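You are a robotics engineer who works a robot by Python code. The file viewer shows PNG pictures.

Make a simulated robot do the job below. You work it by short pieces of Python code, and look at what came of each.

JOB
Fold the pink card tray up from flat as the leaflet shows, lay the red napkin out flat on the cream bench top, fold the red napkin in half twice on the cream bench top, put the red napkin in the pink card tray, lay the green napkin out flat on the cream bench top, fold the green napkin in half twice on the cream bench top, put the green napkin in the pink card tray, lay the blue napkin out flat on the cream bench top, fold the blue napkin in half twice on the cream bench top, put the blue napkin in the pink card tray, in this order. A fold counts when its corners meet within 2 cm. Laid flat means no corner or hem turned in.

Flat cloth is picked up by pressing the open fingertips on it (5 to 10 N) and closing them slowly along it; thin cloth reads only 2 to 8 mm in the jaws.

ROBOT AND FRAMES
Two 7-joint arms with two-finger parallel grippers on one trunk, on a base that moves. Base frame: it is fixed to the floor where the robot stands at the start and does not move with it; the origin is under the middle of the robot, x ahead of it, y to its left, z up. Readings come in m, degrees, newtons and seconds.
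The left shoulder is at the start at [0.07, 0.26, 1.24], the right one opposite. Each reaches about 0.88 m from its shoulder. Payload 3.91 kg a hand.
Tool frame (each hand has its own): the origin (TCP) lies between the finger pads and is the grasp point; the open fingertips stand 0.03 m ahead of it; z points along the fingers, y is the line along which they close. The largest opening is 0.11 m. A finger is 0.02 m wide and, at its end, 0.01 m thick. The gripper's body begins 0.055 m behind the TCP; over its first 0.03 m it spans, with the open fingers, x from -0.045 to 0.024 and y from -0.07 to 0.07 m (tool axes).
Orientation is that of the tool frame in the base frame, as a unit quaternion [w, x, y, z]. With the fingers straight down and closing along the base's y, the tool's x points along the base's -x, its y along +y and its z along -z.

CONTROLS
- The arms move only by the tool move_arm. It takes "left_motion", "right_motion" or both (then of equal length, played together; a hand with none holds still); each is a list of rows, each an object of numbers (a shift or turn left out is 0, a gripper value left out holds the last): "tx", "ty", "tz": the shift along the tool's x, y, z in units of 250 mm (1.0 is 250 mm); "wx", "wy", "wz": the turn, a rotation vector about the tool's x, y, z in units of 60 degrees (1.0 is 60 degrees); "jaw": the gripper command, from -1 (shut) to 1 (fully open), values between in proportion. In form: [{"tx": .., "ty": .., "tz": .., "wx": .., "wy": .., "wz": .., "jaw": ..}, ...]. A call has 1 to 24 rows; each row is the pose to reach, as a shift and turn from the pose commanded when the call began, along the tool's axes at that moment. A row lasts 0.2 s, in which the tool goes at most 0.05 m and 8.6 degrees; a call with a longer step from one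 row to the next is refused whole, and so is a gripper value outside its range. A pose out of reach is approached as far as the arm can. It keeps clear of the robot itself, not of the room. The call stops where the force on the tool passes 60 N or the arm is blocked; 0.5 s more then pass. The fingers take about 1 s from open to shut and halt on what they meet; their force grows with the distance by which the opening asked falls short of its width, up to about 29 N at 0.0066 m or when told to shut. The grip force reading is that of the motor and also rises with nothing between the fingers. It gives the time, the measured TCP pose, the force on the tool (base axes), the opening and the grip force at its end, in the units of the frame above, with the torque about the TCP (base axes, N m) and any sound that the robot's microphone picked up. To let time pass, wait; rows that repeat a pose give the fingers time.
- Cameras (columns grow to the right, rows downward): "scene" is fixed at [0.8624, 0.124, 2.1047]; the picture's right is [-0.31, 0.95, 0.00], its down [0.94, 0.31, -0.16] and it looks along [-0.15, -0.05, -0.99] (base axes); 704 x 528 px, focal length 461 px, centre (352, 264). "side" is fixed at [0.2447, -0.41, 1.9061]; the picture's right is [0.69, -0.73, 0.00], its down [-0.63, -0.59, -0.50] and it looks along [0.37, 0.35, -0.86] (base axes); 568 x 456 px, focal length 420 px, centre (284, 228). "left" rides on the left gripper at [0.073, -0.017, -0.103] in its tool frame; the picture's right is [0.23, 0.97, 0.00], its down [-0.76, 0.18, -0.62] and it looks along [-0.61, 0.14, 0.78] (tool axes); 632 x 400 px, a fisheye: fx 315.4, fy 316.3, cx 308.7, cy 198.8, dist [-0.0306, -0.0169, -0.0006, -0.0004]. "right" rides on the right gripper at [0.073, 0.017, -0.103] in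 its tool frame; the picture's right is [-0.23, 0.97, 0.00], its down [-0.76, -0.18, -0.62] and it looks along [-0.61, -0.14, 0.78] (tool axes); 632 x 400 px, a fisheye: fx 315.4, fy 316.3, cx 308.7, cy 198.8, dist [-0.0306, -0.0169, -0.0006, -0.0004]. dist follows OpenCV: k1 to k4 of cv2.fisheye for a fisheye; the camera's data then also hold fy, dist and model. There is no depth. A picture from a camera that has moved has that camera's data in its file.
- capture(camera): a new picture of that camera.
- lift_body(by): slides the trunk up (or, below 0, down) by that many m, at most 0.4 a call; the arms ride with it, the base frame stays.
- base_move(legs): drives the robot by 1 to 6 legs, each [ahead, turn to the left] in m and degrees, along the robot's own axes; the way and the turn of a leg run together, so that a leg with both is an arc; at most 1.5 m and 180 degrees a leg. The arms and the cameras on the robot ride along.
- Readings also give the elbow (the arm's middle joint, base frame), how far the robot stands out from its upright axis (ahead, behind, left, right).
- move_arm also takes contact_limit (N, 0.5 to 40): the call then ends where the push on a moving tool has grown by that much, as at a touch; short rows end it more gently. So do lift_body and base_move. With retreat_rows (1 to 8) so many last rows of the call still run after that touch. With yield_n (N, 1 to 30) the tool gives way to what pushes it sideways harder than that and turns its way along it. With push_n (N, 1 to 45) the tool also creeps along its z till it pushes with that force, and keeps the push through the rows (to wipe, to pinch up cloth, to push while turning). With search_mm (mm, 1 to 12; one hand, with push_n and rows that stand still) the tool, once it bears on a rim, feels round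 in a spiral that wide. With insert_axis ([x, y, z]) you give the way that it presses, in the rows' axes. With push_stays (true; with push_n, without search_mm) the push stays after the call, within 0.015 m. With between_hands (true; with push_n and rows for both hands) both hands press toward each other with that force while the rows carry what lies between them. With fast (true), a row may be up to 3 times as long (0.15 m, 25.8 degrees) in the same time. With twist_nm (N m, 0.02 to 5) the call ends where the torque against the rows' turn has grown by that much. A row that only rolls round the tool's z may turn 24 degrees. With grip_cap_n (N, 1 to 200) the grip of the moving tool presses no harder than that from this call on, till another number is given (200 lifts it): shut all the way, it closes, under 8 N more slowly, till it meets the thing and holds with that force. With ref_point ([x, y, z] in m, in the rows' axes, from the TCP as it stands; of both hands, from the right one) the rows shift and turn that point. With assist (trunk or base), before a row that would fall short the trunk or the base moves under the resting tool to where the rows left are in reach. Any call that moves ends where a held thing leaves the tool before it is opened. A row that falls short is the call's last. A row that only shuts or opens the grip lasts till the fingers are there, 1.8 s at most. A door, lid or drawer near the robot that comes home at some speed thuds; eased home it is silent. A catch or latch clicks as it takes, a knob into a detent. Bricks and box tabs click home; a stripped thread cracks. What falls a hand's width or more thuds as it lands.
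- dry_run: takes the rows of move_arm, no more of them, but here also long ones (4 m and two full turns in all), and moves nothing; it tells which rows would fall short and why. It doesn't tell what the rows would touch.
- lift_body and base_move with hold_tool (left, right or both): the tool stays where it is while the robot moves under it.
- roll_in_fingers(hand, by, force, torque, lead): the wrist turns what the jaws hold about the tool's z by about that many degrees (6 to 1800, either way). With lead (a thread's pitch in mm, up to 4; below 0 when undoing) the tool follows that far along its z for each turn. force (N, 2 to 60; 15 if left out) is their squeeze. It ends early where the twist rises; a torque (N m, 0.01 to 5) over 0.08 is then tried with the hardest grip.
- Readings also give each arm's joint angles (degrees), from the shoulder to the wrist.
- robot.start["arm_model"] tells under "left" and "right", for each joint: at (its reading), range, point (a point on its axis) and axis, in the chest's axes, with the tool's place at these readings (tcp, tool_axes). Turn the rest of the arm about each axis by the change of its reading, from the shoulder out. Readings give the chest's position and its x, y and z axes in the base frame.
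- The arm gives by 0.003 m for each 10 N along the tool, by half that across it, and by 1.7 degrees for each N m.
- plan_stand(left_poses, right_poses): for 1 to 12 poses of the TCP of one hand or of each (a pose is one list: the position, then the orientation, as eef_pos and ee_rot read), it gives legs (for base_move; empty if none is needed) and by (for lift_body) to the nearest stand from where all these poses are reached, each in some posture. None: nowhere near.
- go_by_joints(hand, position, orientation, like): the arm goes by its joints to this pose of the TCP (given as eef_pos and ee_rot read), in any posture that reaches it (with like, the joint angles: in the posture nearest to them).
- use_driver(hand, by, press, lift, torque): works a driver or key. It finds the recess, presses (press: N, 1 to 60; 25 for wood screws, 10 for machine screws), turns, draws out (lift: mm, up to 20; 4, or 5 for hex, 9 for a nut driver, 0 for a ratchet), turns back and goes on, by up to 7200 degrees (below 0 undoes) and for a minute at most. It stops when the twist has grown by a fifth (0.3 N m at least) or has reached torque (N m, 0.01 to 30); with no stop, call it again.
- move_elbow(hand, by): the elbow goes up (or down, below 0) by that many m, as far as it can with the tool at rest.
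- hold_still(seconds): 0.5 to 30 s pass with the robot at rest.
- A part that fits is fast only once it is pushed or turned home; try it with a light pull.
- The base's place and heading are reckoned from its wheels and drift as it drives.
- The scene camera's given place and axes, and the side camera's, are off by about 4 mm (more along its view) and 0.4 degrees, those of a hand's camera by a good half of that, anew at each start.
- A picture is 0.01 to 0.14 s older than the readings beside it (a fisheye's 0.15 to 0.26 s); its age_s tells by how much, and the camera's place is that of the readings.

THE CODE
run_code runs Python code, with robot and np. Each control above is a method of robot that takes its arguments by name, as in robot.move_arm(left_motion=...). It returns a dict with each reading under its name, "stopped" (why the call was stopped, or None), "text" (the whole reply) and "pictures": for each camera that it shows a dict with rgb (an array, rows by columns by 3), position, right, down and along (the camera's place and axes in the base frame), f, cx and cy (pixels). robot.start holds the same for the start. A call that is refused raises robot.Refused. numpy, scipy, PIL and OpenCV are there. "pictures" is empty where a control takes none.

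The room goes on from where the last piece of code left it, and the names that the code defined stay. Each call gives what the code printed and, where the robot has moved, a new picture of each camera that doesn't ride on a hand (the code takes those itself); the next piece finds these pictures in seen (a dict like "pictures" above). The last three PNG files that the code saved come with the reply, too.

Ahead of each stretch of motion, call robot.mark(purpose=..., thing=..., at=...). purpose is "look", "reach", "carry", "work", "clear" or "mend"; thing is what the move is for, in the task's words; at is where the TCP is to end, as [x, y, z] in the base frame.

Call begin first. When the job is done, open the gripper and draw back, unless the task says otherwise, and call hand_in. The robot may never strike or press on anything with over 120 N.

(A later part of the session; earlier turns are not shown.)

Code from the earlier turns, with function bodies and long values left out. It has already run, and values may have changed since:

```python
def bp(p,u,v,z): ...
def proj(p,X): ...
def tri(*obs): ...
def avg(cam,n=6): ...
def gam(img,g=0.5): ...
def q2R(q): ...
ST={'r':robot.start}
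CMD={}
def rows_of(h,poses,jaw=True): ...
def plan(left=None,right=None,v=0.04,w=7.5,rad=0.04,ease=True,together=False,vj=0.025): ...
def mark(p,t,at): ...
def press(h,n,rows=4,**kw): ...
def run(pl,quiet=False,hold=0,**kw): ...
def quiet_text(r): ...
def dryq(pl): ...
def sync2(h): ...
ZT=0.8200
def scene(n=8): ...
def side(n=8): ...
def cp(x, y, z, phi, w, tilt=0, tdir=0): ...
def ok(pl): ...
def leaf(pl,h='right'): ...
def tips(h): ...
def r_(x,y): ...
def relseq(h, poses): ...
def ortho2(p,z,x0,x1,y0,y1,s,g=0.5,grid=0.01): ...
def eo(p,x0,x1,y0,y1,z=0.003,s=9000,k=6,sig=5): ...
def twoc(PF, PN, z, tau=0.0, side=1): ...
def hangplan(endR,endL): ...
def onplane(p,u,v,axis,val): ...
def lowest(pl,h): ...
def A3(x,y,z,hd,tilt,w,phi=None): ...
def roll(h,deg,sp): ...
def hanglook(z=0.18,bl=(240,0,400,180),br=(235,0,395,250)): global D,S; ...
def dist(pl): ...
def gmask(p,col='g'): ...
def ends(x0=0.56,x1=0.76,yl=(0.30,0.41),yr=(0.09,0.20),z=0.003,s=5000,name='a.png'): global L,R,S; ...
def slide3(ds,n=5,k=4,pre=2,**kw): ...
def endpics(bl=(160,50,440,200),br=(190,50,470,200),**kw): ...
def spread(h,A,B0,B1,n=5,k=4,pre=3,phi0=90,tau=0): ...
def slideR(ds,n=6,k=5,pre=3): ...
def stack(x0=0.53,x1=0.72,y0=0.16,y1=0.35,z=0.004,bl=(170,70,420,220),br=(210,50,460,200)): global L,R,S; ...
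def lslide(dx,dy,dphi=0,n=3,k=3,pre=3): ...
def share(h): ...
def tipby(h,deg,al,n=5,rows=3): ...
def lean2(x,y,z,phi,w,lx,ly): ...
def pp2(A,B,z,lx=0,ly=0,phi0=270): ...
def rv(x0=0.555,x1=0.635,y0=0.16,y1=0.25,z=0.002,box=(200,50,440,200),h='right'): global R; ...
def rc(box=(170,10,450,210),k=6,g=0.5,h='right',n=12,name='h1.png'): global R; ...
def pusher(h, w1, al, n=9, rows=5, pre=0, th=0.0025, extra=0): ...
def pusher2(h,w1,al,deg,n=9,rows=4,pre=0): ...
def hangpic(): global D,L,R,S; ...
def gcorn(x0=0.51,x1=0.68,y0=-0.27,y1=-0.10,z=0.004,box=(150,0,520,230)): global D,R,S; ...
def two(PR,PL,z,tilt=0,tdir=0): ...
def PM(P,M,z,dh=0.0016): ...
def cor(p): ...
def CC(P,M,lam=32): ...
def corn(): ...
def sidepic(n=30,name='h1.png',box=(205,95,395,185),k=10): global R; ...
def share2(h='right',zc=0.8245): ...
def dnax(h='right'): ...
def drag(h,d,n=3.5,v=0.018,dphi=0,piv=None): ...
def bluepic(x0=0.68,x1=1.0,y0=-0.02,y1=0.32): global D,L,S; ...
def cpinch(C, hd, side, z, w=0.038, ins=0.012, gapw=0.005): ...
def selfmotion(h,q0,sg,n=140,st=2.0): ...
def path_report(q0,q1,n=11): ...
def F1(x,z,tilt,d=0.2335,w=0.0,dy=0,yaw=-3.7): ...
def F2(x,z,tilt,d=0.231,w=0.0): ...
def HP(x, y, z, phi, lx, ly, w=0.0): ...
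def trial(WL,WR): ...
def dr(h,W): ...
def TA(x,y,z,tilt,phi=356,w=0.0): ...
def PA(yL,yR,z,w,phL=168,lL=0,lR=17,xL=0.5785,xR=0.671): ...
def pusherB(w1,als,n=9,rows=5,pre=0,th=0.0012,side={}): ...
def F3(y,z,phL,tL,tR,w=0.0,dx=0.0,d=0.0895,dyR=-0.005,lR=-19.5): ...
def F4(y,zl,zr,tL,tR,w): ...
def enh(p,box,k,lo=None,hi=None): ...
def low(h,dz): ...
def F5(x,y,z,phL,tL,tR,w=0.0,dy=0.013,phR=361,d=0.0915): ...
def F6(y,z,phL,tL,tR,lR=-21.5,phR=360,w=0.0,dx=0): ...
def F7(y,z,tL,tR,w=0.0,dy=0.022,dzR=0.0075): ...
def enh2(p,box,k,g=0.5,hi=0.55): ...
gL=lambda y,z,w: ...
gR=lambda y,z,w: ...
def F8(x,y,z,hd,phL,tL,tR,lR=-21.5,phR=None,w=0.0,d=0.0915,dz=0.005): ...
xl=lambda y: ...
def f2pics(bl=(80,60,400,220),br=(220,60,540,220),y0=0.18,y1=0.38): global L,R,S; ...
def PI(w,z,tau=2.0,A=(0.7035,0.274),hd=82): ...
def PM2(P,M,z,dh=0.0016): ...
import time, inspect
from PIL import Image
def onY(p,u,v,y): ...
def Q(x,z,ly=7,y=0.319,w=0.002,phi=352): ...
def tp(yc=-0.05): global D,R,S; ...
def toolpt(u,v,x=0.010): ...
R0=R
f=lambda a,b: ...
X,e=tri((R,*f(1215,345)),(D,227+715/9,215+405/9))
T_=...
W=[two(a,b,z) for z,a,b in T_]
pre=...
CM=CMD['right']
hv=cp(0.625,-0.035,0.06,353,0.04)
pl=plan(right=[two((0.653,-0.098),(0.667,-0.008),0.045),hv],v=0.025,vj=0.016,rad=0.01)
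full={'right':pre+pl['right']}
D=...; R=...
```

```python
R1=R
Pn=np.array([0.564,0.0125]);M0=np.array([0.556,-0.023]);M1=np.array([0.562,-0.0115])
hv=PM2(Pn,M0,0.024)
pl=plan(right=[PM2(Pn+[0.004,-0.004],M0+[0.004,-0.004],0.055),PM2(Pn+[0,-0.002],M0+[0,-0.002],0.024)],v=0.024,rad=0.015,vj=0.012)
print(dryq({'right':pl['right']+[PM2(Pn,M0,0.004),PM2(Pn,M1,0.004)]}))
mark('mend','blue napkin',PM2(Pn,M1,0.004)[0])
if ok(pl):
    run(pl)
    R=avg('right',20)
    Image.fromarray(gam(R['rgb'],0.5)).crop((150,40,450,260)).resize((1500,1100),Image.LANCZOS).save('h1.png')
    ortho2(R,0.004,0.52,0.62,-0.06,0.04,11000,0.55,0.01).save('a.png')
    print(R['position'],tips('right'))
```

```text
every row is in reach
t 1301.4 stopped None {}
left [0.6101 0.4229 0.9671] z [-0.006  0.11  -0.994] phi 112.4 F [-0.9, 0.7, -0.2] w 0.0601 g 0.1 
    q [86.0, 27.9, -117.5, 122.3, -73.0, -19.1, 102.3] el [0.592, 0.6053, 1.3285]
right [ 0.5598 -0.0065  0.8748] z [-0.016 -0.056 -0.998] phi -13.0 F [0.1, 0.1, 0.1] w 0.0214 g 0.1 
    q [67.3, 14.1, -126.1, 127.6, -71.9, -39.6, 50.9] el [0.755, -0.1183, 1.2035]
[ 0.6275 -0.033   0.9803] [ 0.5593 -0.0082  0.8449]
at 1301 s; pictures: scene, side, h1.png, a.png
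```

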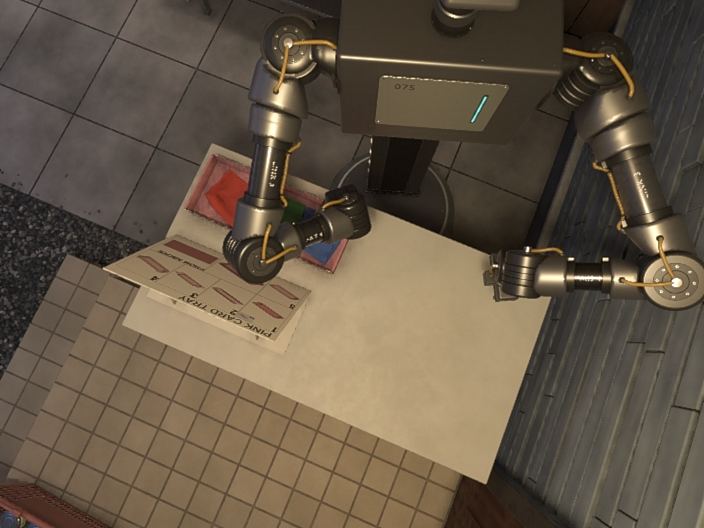

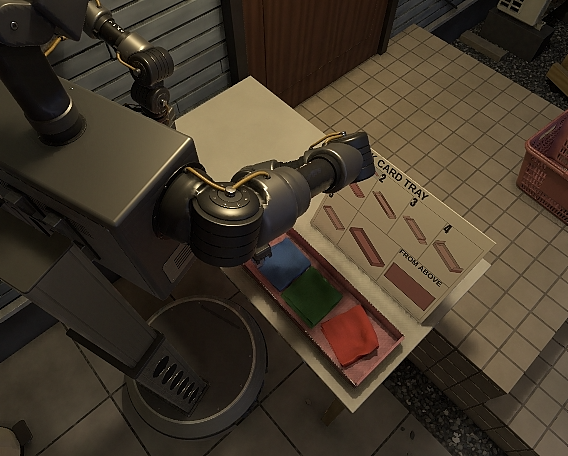

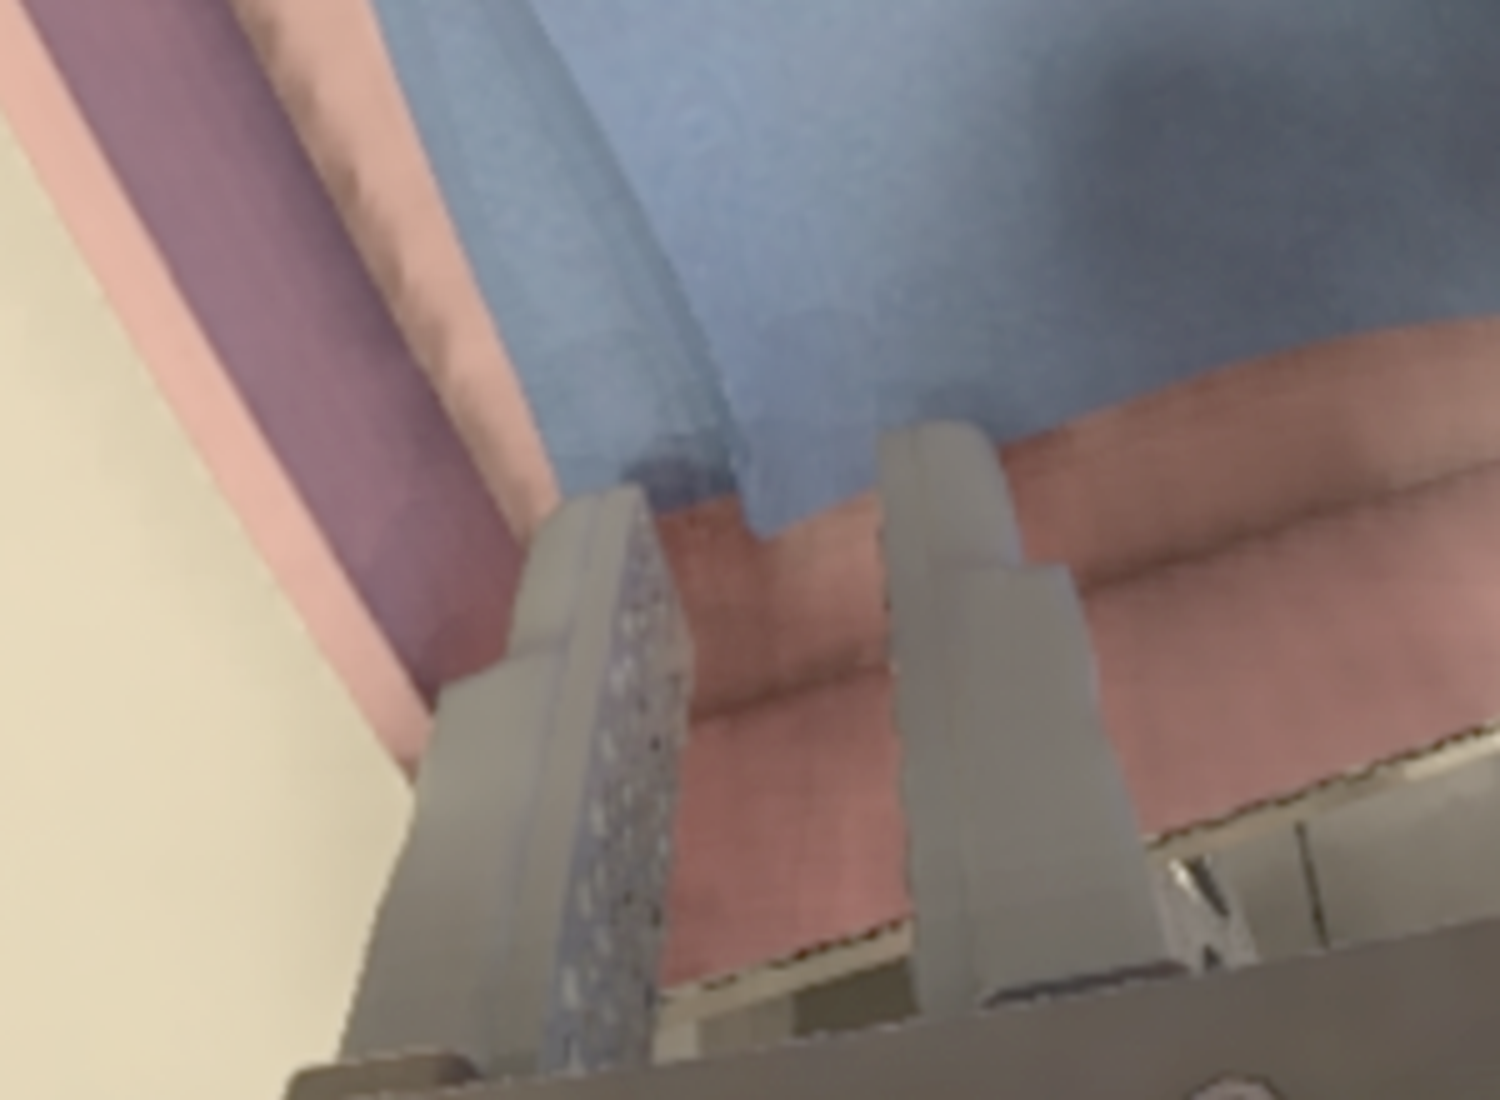

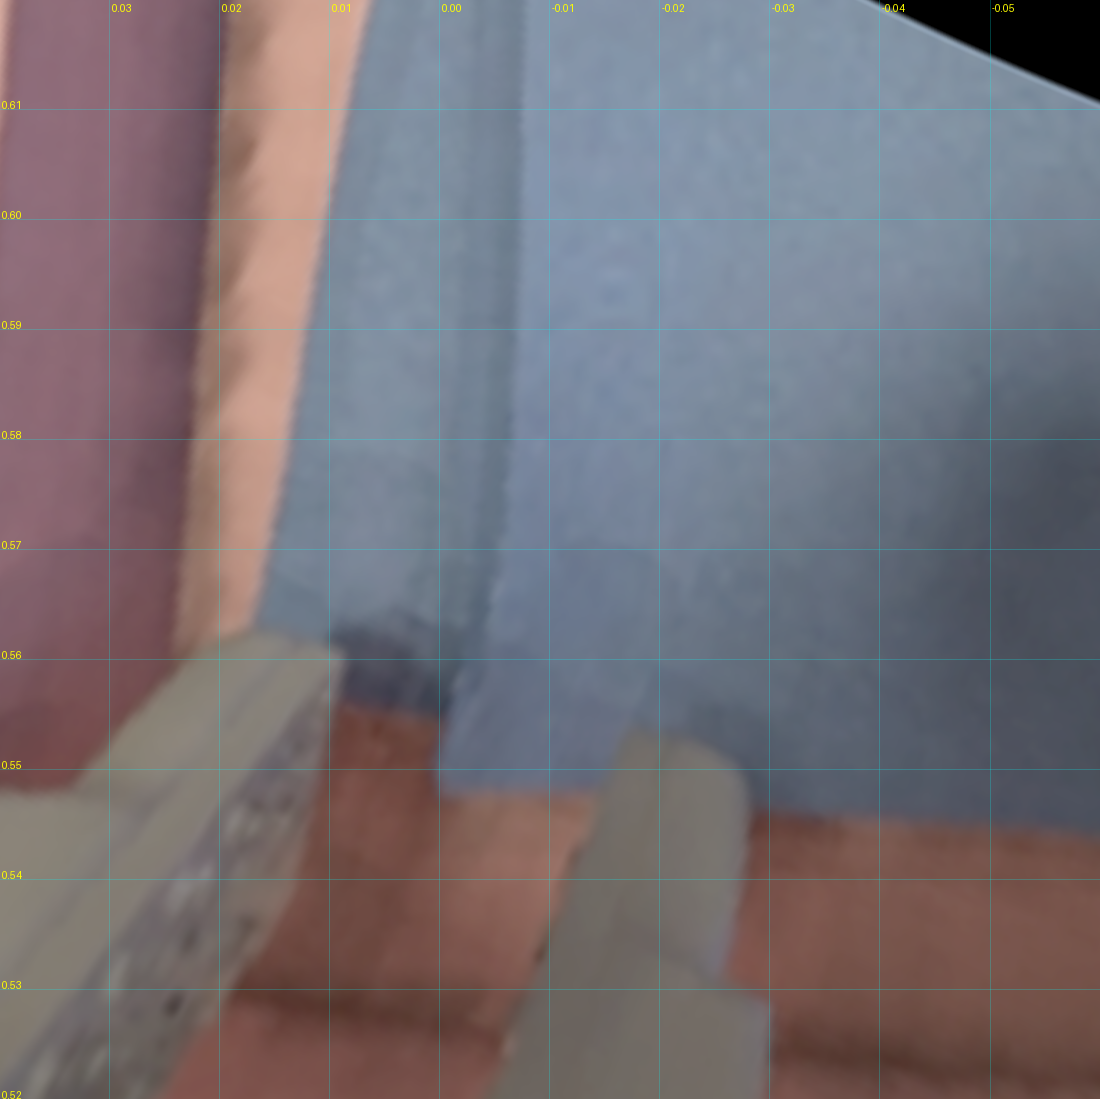

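```python
g5=lambda a,b:(150+a/5,40+b/5)
wt=[bp(R,*g5(a,b),ZT+0.043) for a,b in ((25,0),(215,350),(420,690))];print(np.round(wt,4))
Pn=np.array([0.5645,0.015]);M0=np.array([0.557,-0.0215]);M1=np.array([0.563,-0.010])
def clear_wall(P):
    p,Rr,w=P;out=[]
    for sx in (-0.01,0.01):
        X=p+Rr.apply([sx,-(w/2+0.0135),0.03-0.038]);yw=np.interp(X[0],[a[0] for a in wt[::-1]],[a[1] for a in wt[::-1]]);out.append(round(yw-X[1],4))
    return out
cl=clear_wall(PM2(Pn,M0,0.004))+clear_wall(PM2(Pn,M1,0.004));print(cl)
if min(cl[:2])>0.0003:
    run(plan(right=[PM2(Pn,M0,0.016),PM2(Pn,M0,0.0055)],v=0.008,rad=0.003),quiet=True)
    print(ST['r']['right_contact_force'])
    press('right',5,3);sync2('right');share('right');print(tips('right'))
    R=avg('right',16)
    Image.fromarray(gam(R['rgb'],0.5)).crop((150,40,450,260)).resize((1500,1100),Image.LANCZOS).save('h1.png')
    ortho2(R,0.004,0.52,0.62,-0.06,0.04,11000,0.55,0.01).save('a.png')
```

```text
[[0.6394 0.0192 0.863 ]
 [0.6055 0.0225 0.863 ]
 [0.5689 0.0258 0.863 ]]
[np.float64(0.0009), np.float64(0.0043), np.float64(0.0007), np.float64(0.0014)]
[0.5, -2.2, 20.7]
  >> stops so far: 2, the hardest at 84 N
right F [0.6 0.4 1.2] T [-0.02 -0.01  0.02] centre of push (tool x,y) 0.0 0.0251 base [ 0.5536 -0.028   0.827 ]
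[ 0.5588 -0.0035  0.8256]
at 1304 s; pictures: scene, side, h1.png, a.png
```

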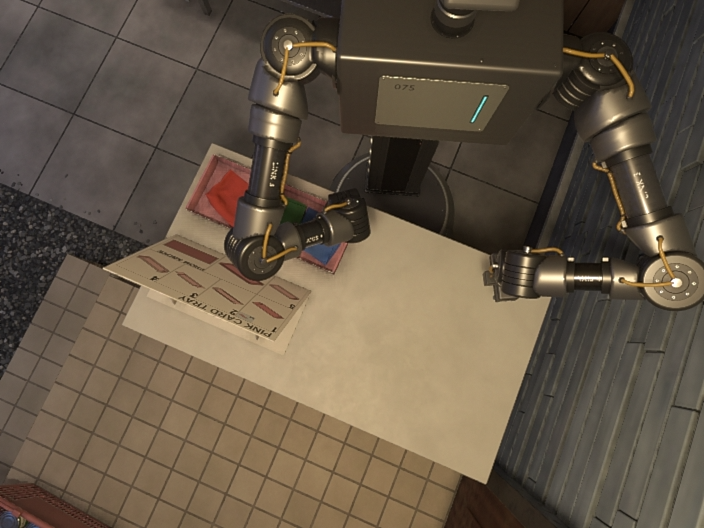

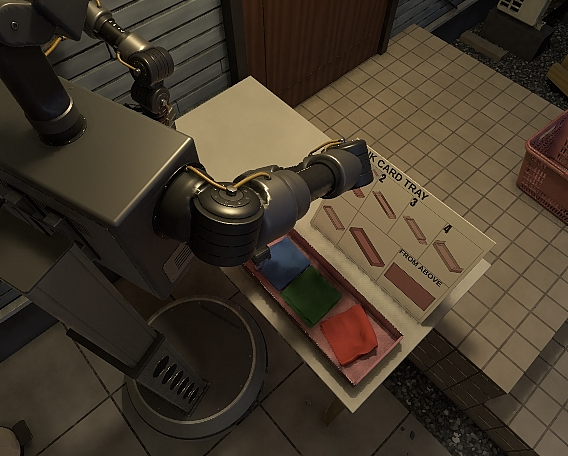

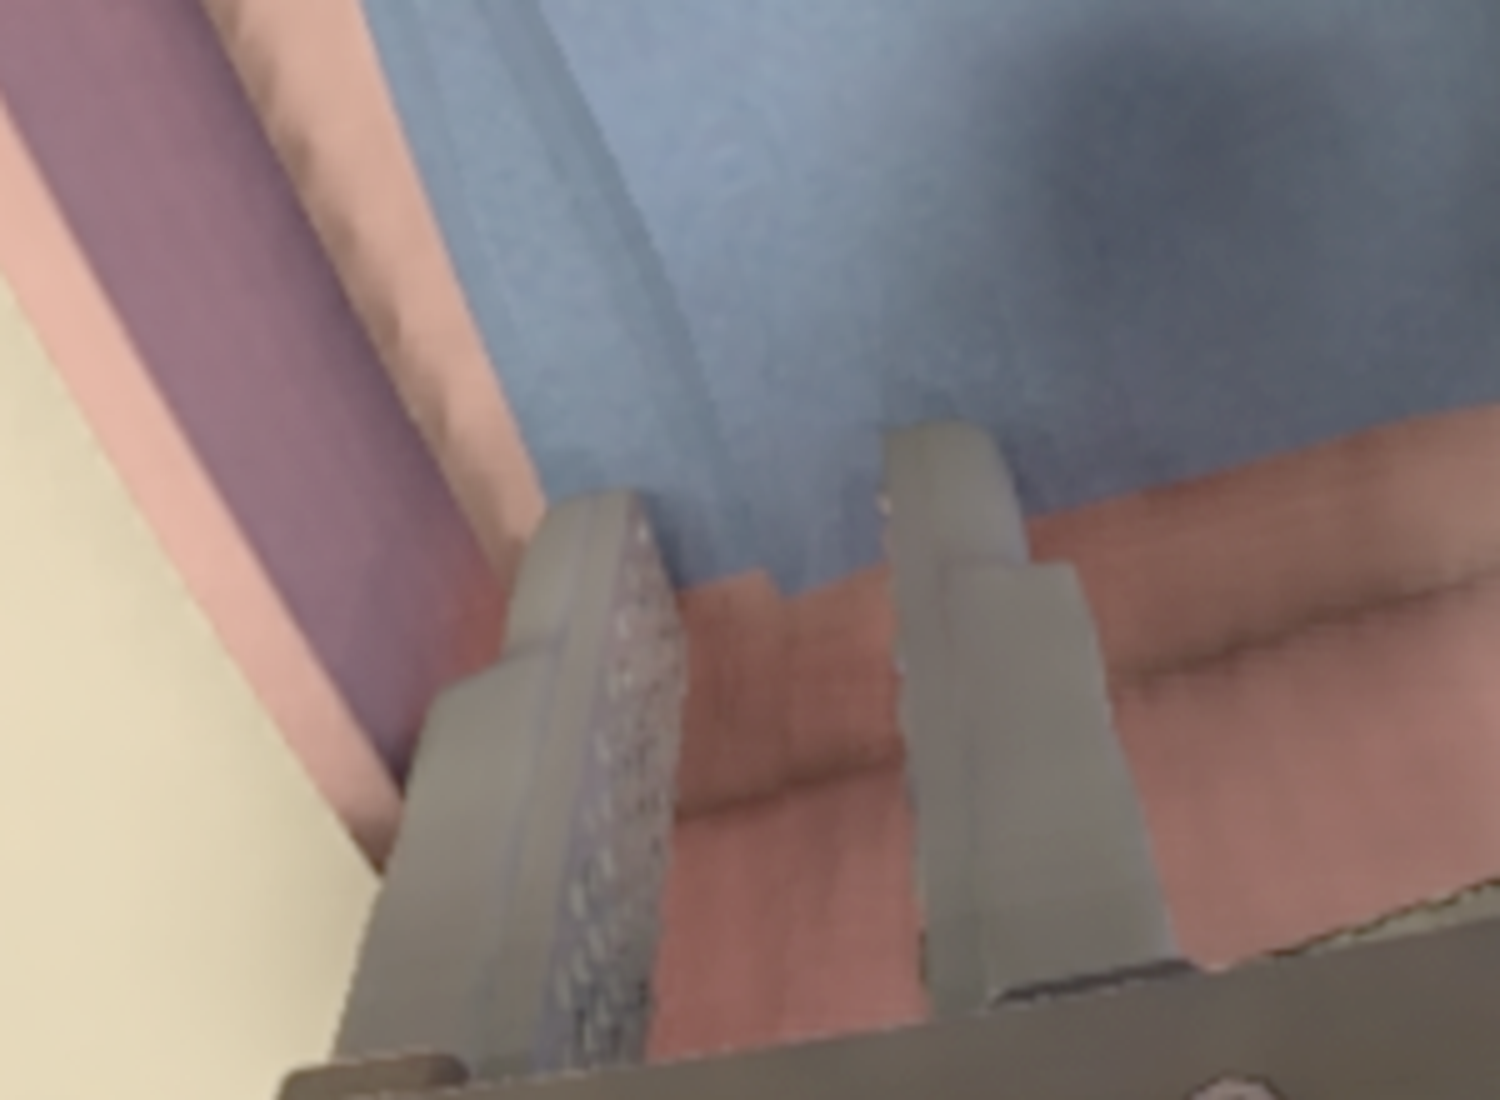

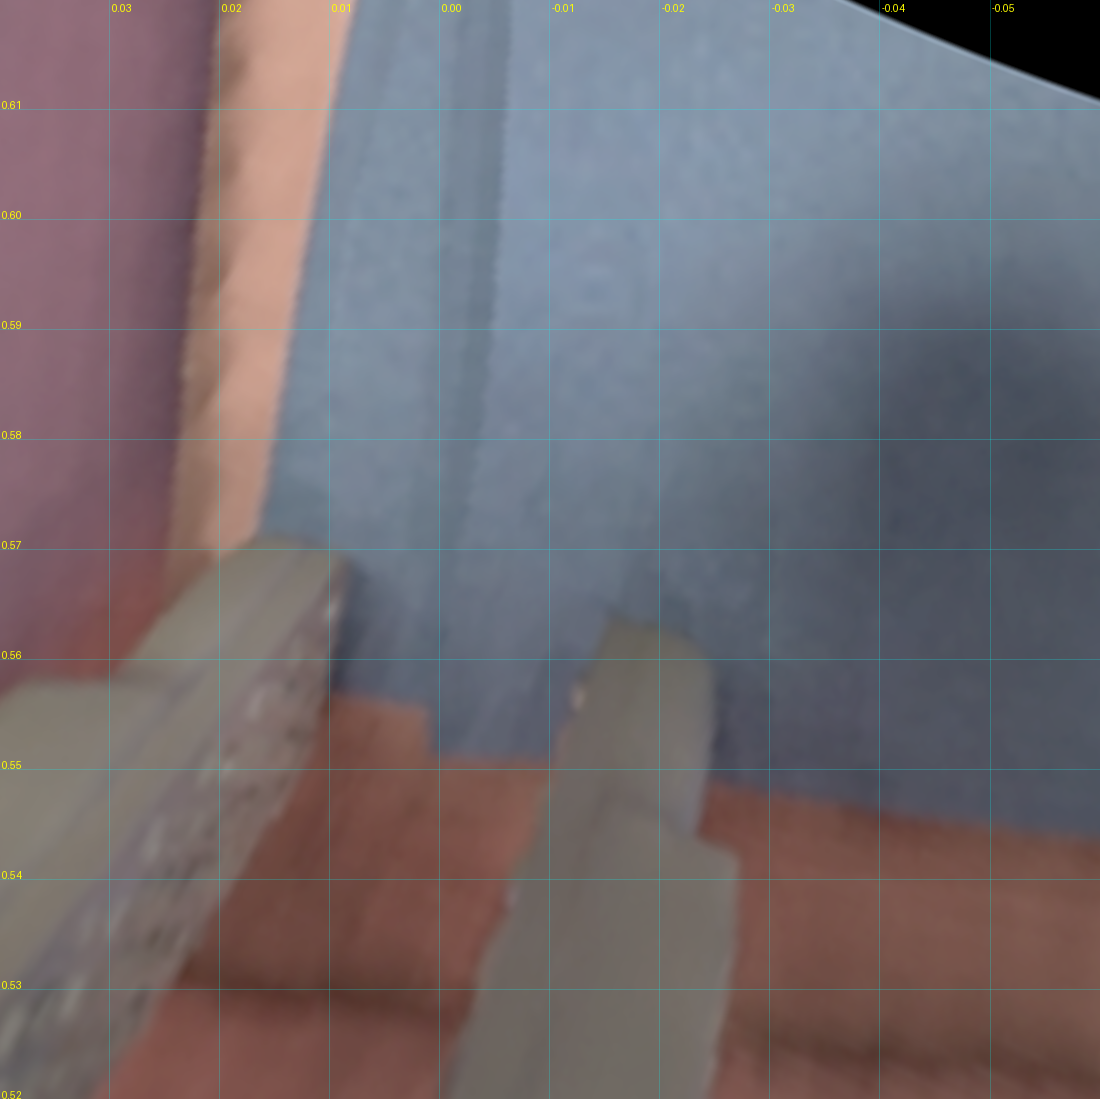

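```python
press('right',5,3);sync2('right');share('right');print(tips('right'),ST['r']['right_ee_rot'])
r=ST['r'];Rr=q2R(r['right_ee_rot']);p=np.array(r['right_eef_pos']);w=r['right_width']
for nm,y in (('pin outer',-(w/2+0.0065)),('pin pad',-w/2),('mover pad',w/2)):
    print(nm,[np.round(p+Rr.apply([sx,y,0.03]),4) for sx in (-0.008,0.008)])
R=avg('right',12)
Image.fromarray(gam(R['rgb'],0.5)).crop((150,40,450,260)).resize((1500,1100),Image.LANCZOS).save('h1.png')
```

```text
>> stops so far: 2, the hardest at 84 N
right F [1.1 0.1 8.8] T [ 0.1  -0.05 -0.01] centre of push (tool x,y) -0.0004 -0.0129 base [0.5611 0.0091 0.8243]
[ 0.5588 -0.0035  0.825 ] [0.028, 0.994, -0.104, -0.004]
pin outer [array([0.5546, 0.0153, 0.8241]), array([0.5702, 0.0119, 0.824 ])]
pin pad [array([0.5532, 0.0089, 0.8244]), array([0.5689, 0.0056, 0.8244])]
mover pad [array([ 0.5487, -0.0127,  0.8257]), array([ 0.5643, -0.016 ,  0.8257])]
at 1305 s; pictures: scene, side, h1.png
```

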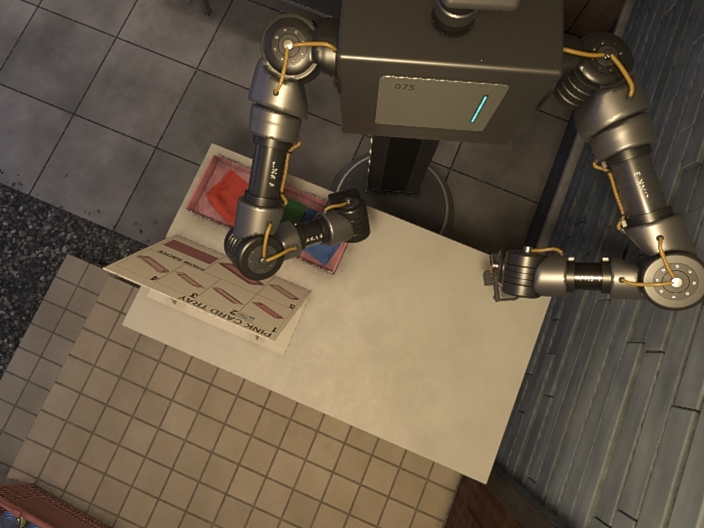

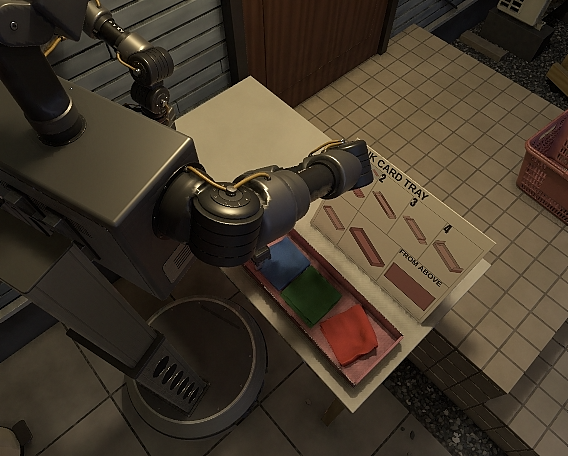

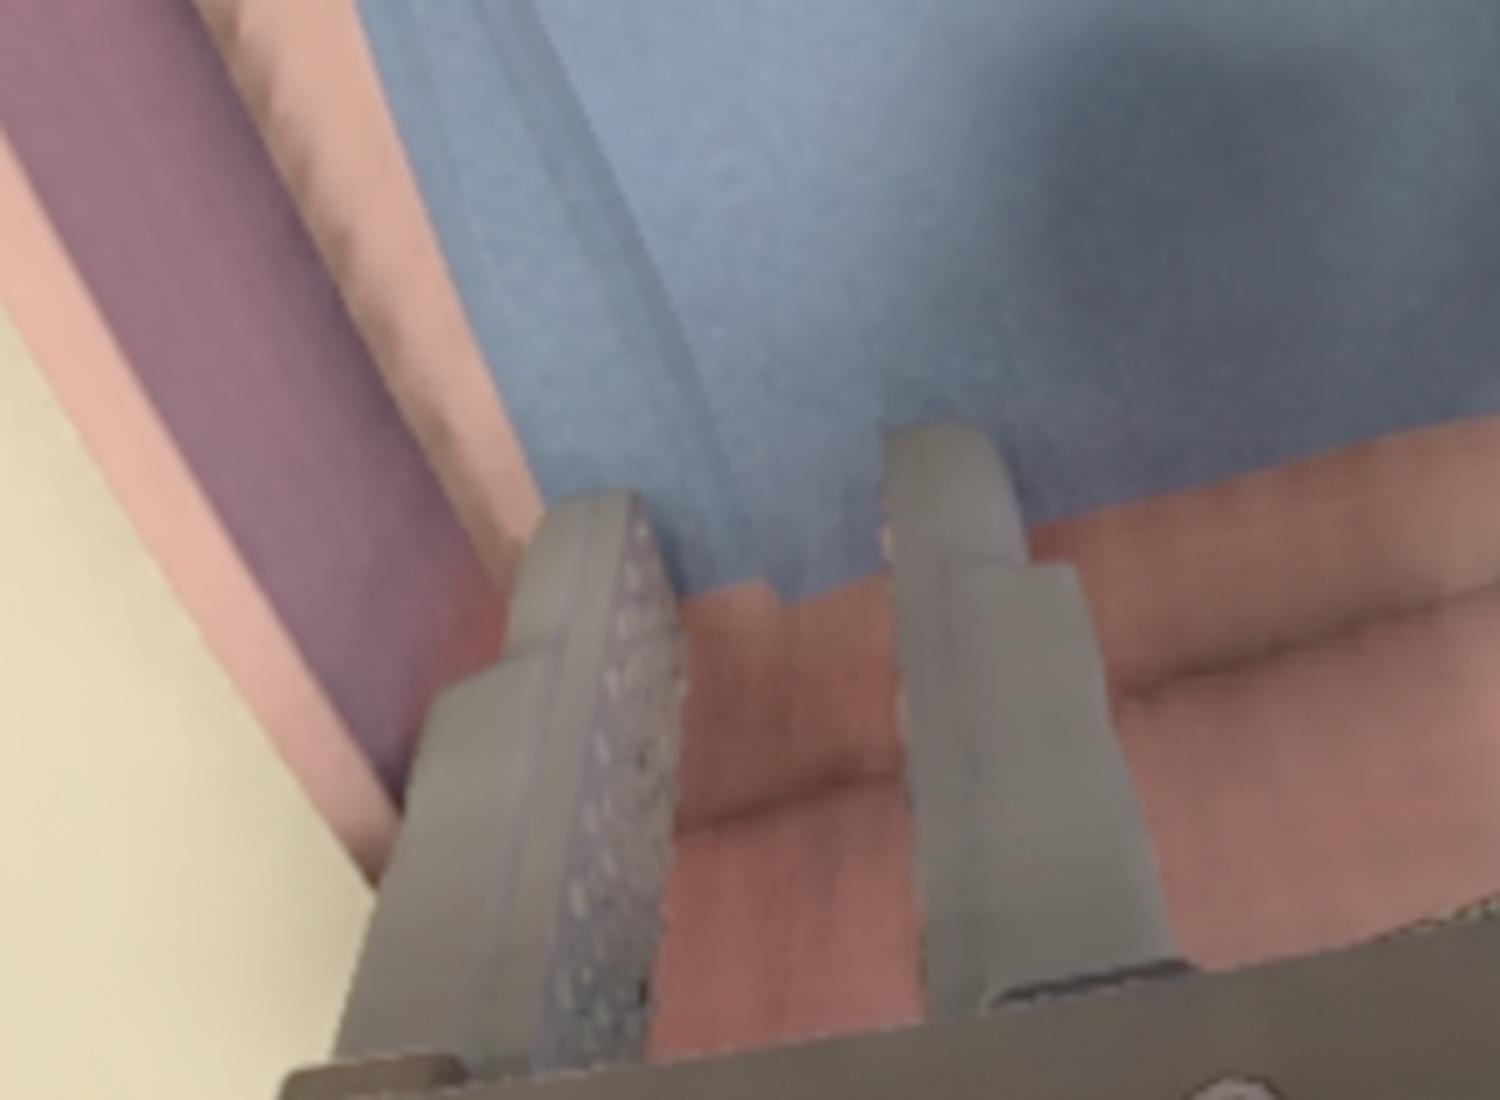

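```python
M1=np.array([0.5625,-0.0112])
P=[PM2(Pn,M0+(M1-M0)*i/4,0.004,0.0016-0.0002*i/4) for i in range(5)]; seq=relseq('right',P)
r=robot.move_arm(right_motion=rows_of('right',seq+[seq[-1]]),push_n=5)
ST['r']=r; CMD['right'][2]=seq[-1][2]; sync2('right')
print(quiet_text(r)); share('right');print(tips('right'),r['right_width'])
R=avg('right',16)
Image.fromarray(gam(R['rgb'],0.5)).crop((150,40,450,260)).resize((1500,1100),Image.LANCZOS).save('h1.png')
ortho2(R,0.004,0.52,0.62,-0.06,0.04,11000,0.55,0.01).save('a.png')
```

```text
[]
right F [-0.9 -0.7  2.1] T [ 0.   -0.02 -0.01] centre of push (tool x,y) 0.0218 -0.0148 base [0.5834 0.015  0.8235]
[0.5605 0.0021 0.8247] 0.0104
at 1310 s; pictures: scene, side, h1.png, a.png
```

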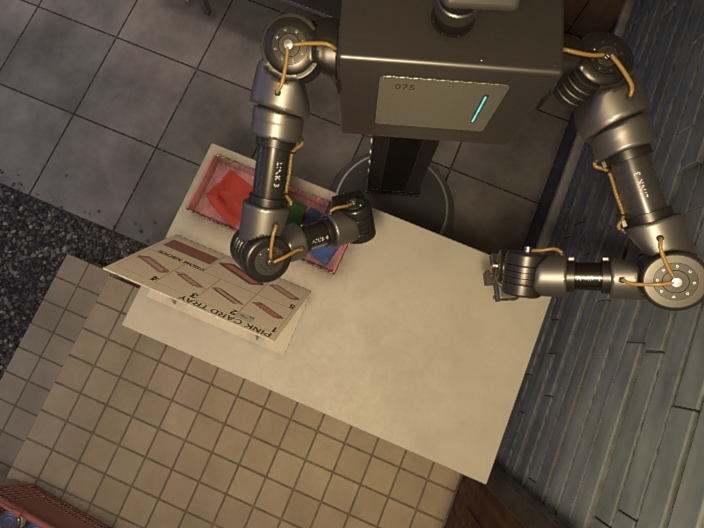

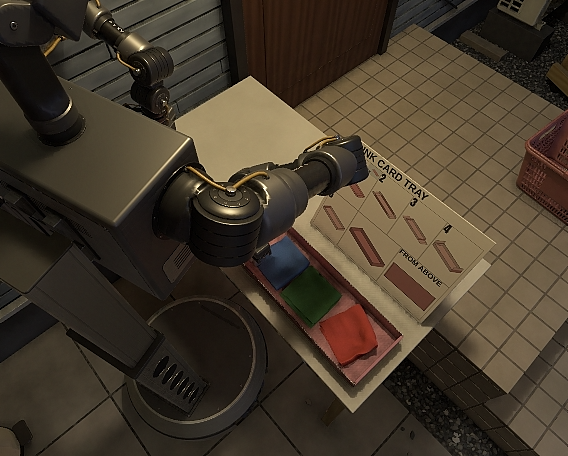

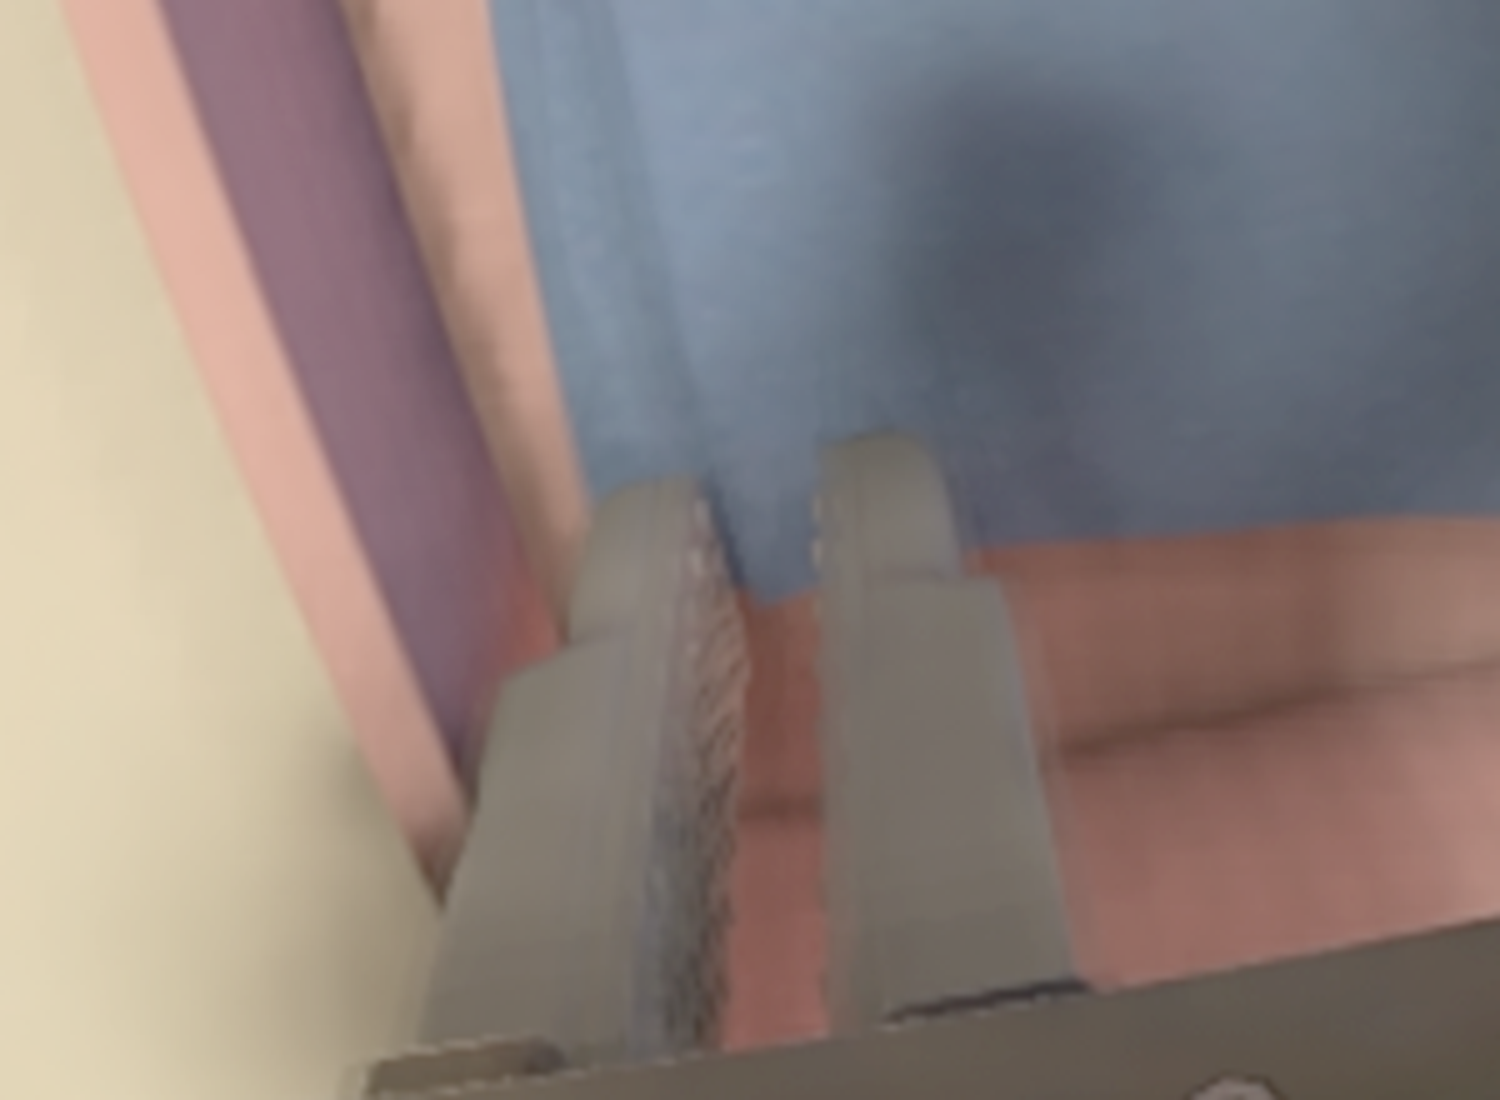

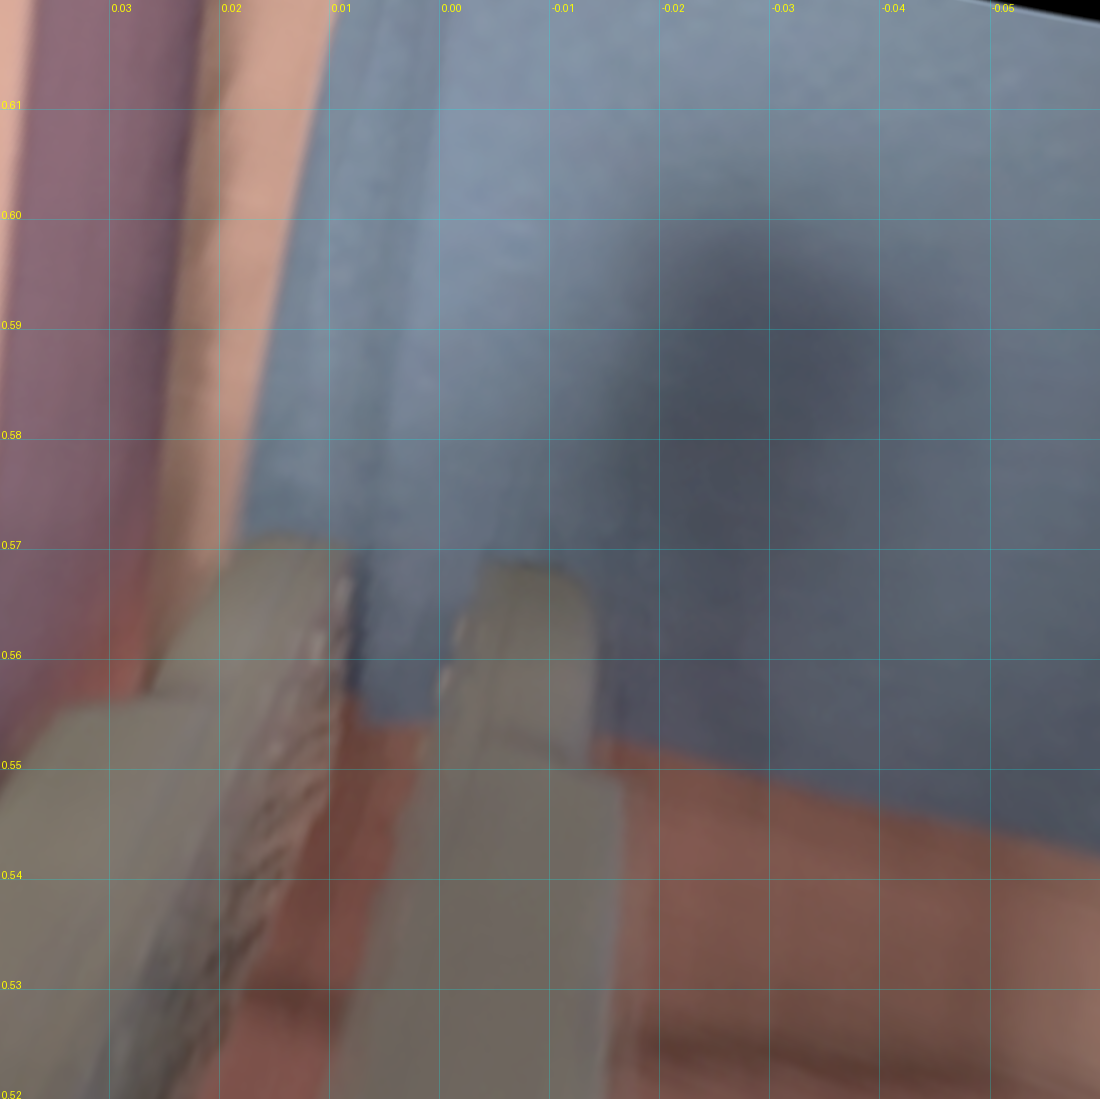

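```python
p,Rr,w=CMD['right']
hv=cp(0.622,-0.035,0.062,353,0.04)
pl=plan(right=[(p+[0,0,0.012],Rr,w),(p+[0,-0.001,0.04],Rr,w+0.002),hv],v=0.022,vj=0.016,rad=0.012)
mark('clear','blue napkin',hv[0])
if ok(pl):
    run(pl)
    time.sleep(2.0)
    R=avg('right',30);S=scene(12);D=side(16)
    Image.fromarray(gam(R['rgb'],0.5)).crop((100,0,532,280)).resize((1728,1120),Image.LANCZOS).save('h1.png')
    ortho2(R,0.005,0.52,0.71,-0.15,0.04,6000,0.55,0.01).save('a.png')
    u,v=proj(D,[0.6,-0.05,ZT])
    Image.fromarray(gam(D['rgb'],0.42)).crop((int(u-50),int(v-50),int(u+50),int(v+50))).resize((900,900),Image.BICUBIC).save('t1.png')
    print(R['position'])
```

```text
t 1312.4 stopped None {}
left [0.6099 0.4213 0.9665] z [-0.006  0.11  -0.994] phi 112.4 F [-0.7, -0.8, -0.1] w 0.0601 g 0.1 
    q [86.0, 27.9, -117.5, 122.3, -73.0, -19.1, 102.3] el [0.593, 0.606, 1.3292]
right [ 0.6235 -0.0363  0.9091] z [-0.002  0.006 -1.   ] phi -6.8 F [-0.4, 0.2, 0.8] w 0.0396 g 0.1 
    q [73.7, 29.5, -120.8, 130.0, -67.1, -35.5, 27.1] el [0.7648, -0.216, 1.2533]
[ 0.6934 -0.0611  1.0153]
at 1312 s; pictures: scene, side, h1.png, a.png, t1.png
```

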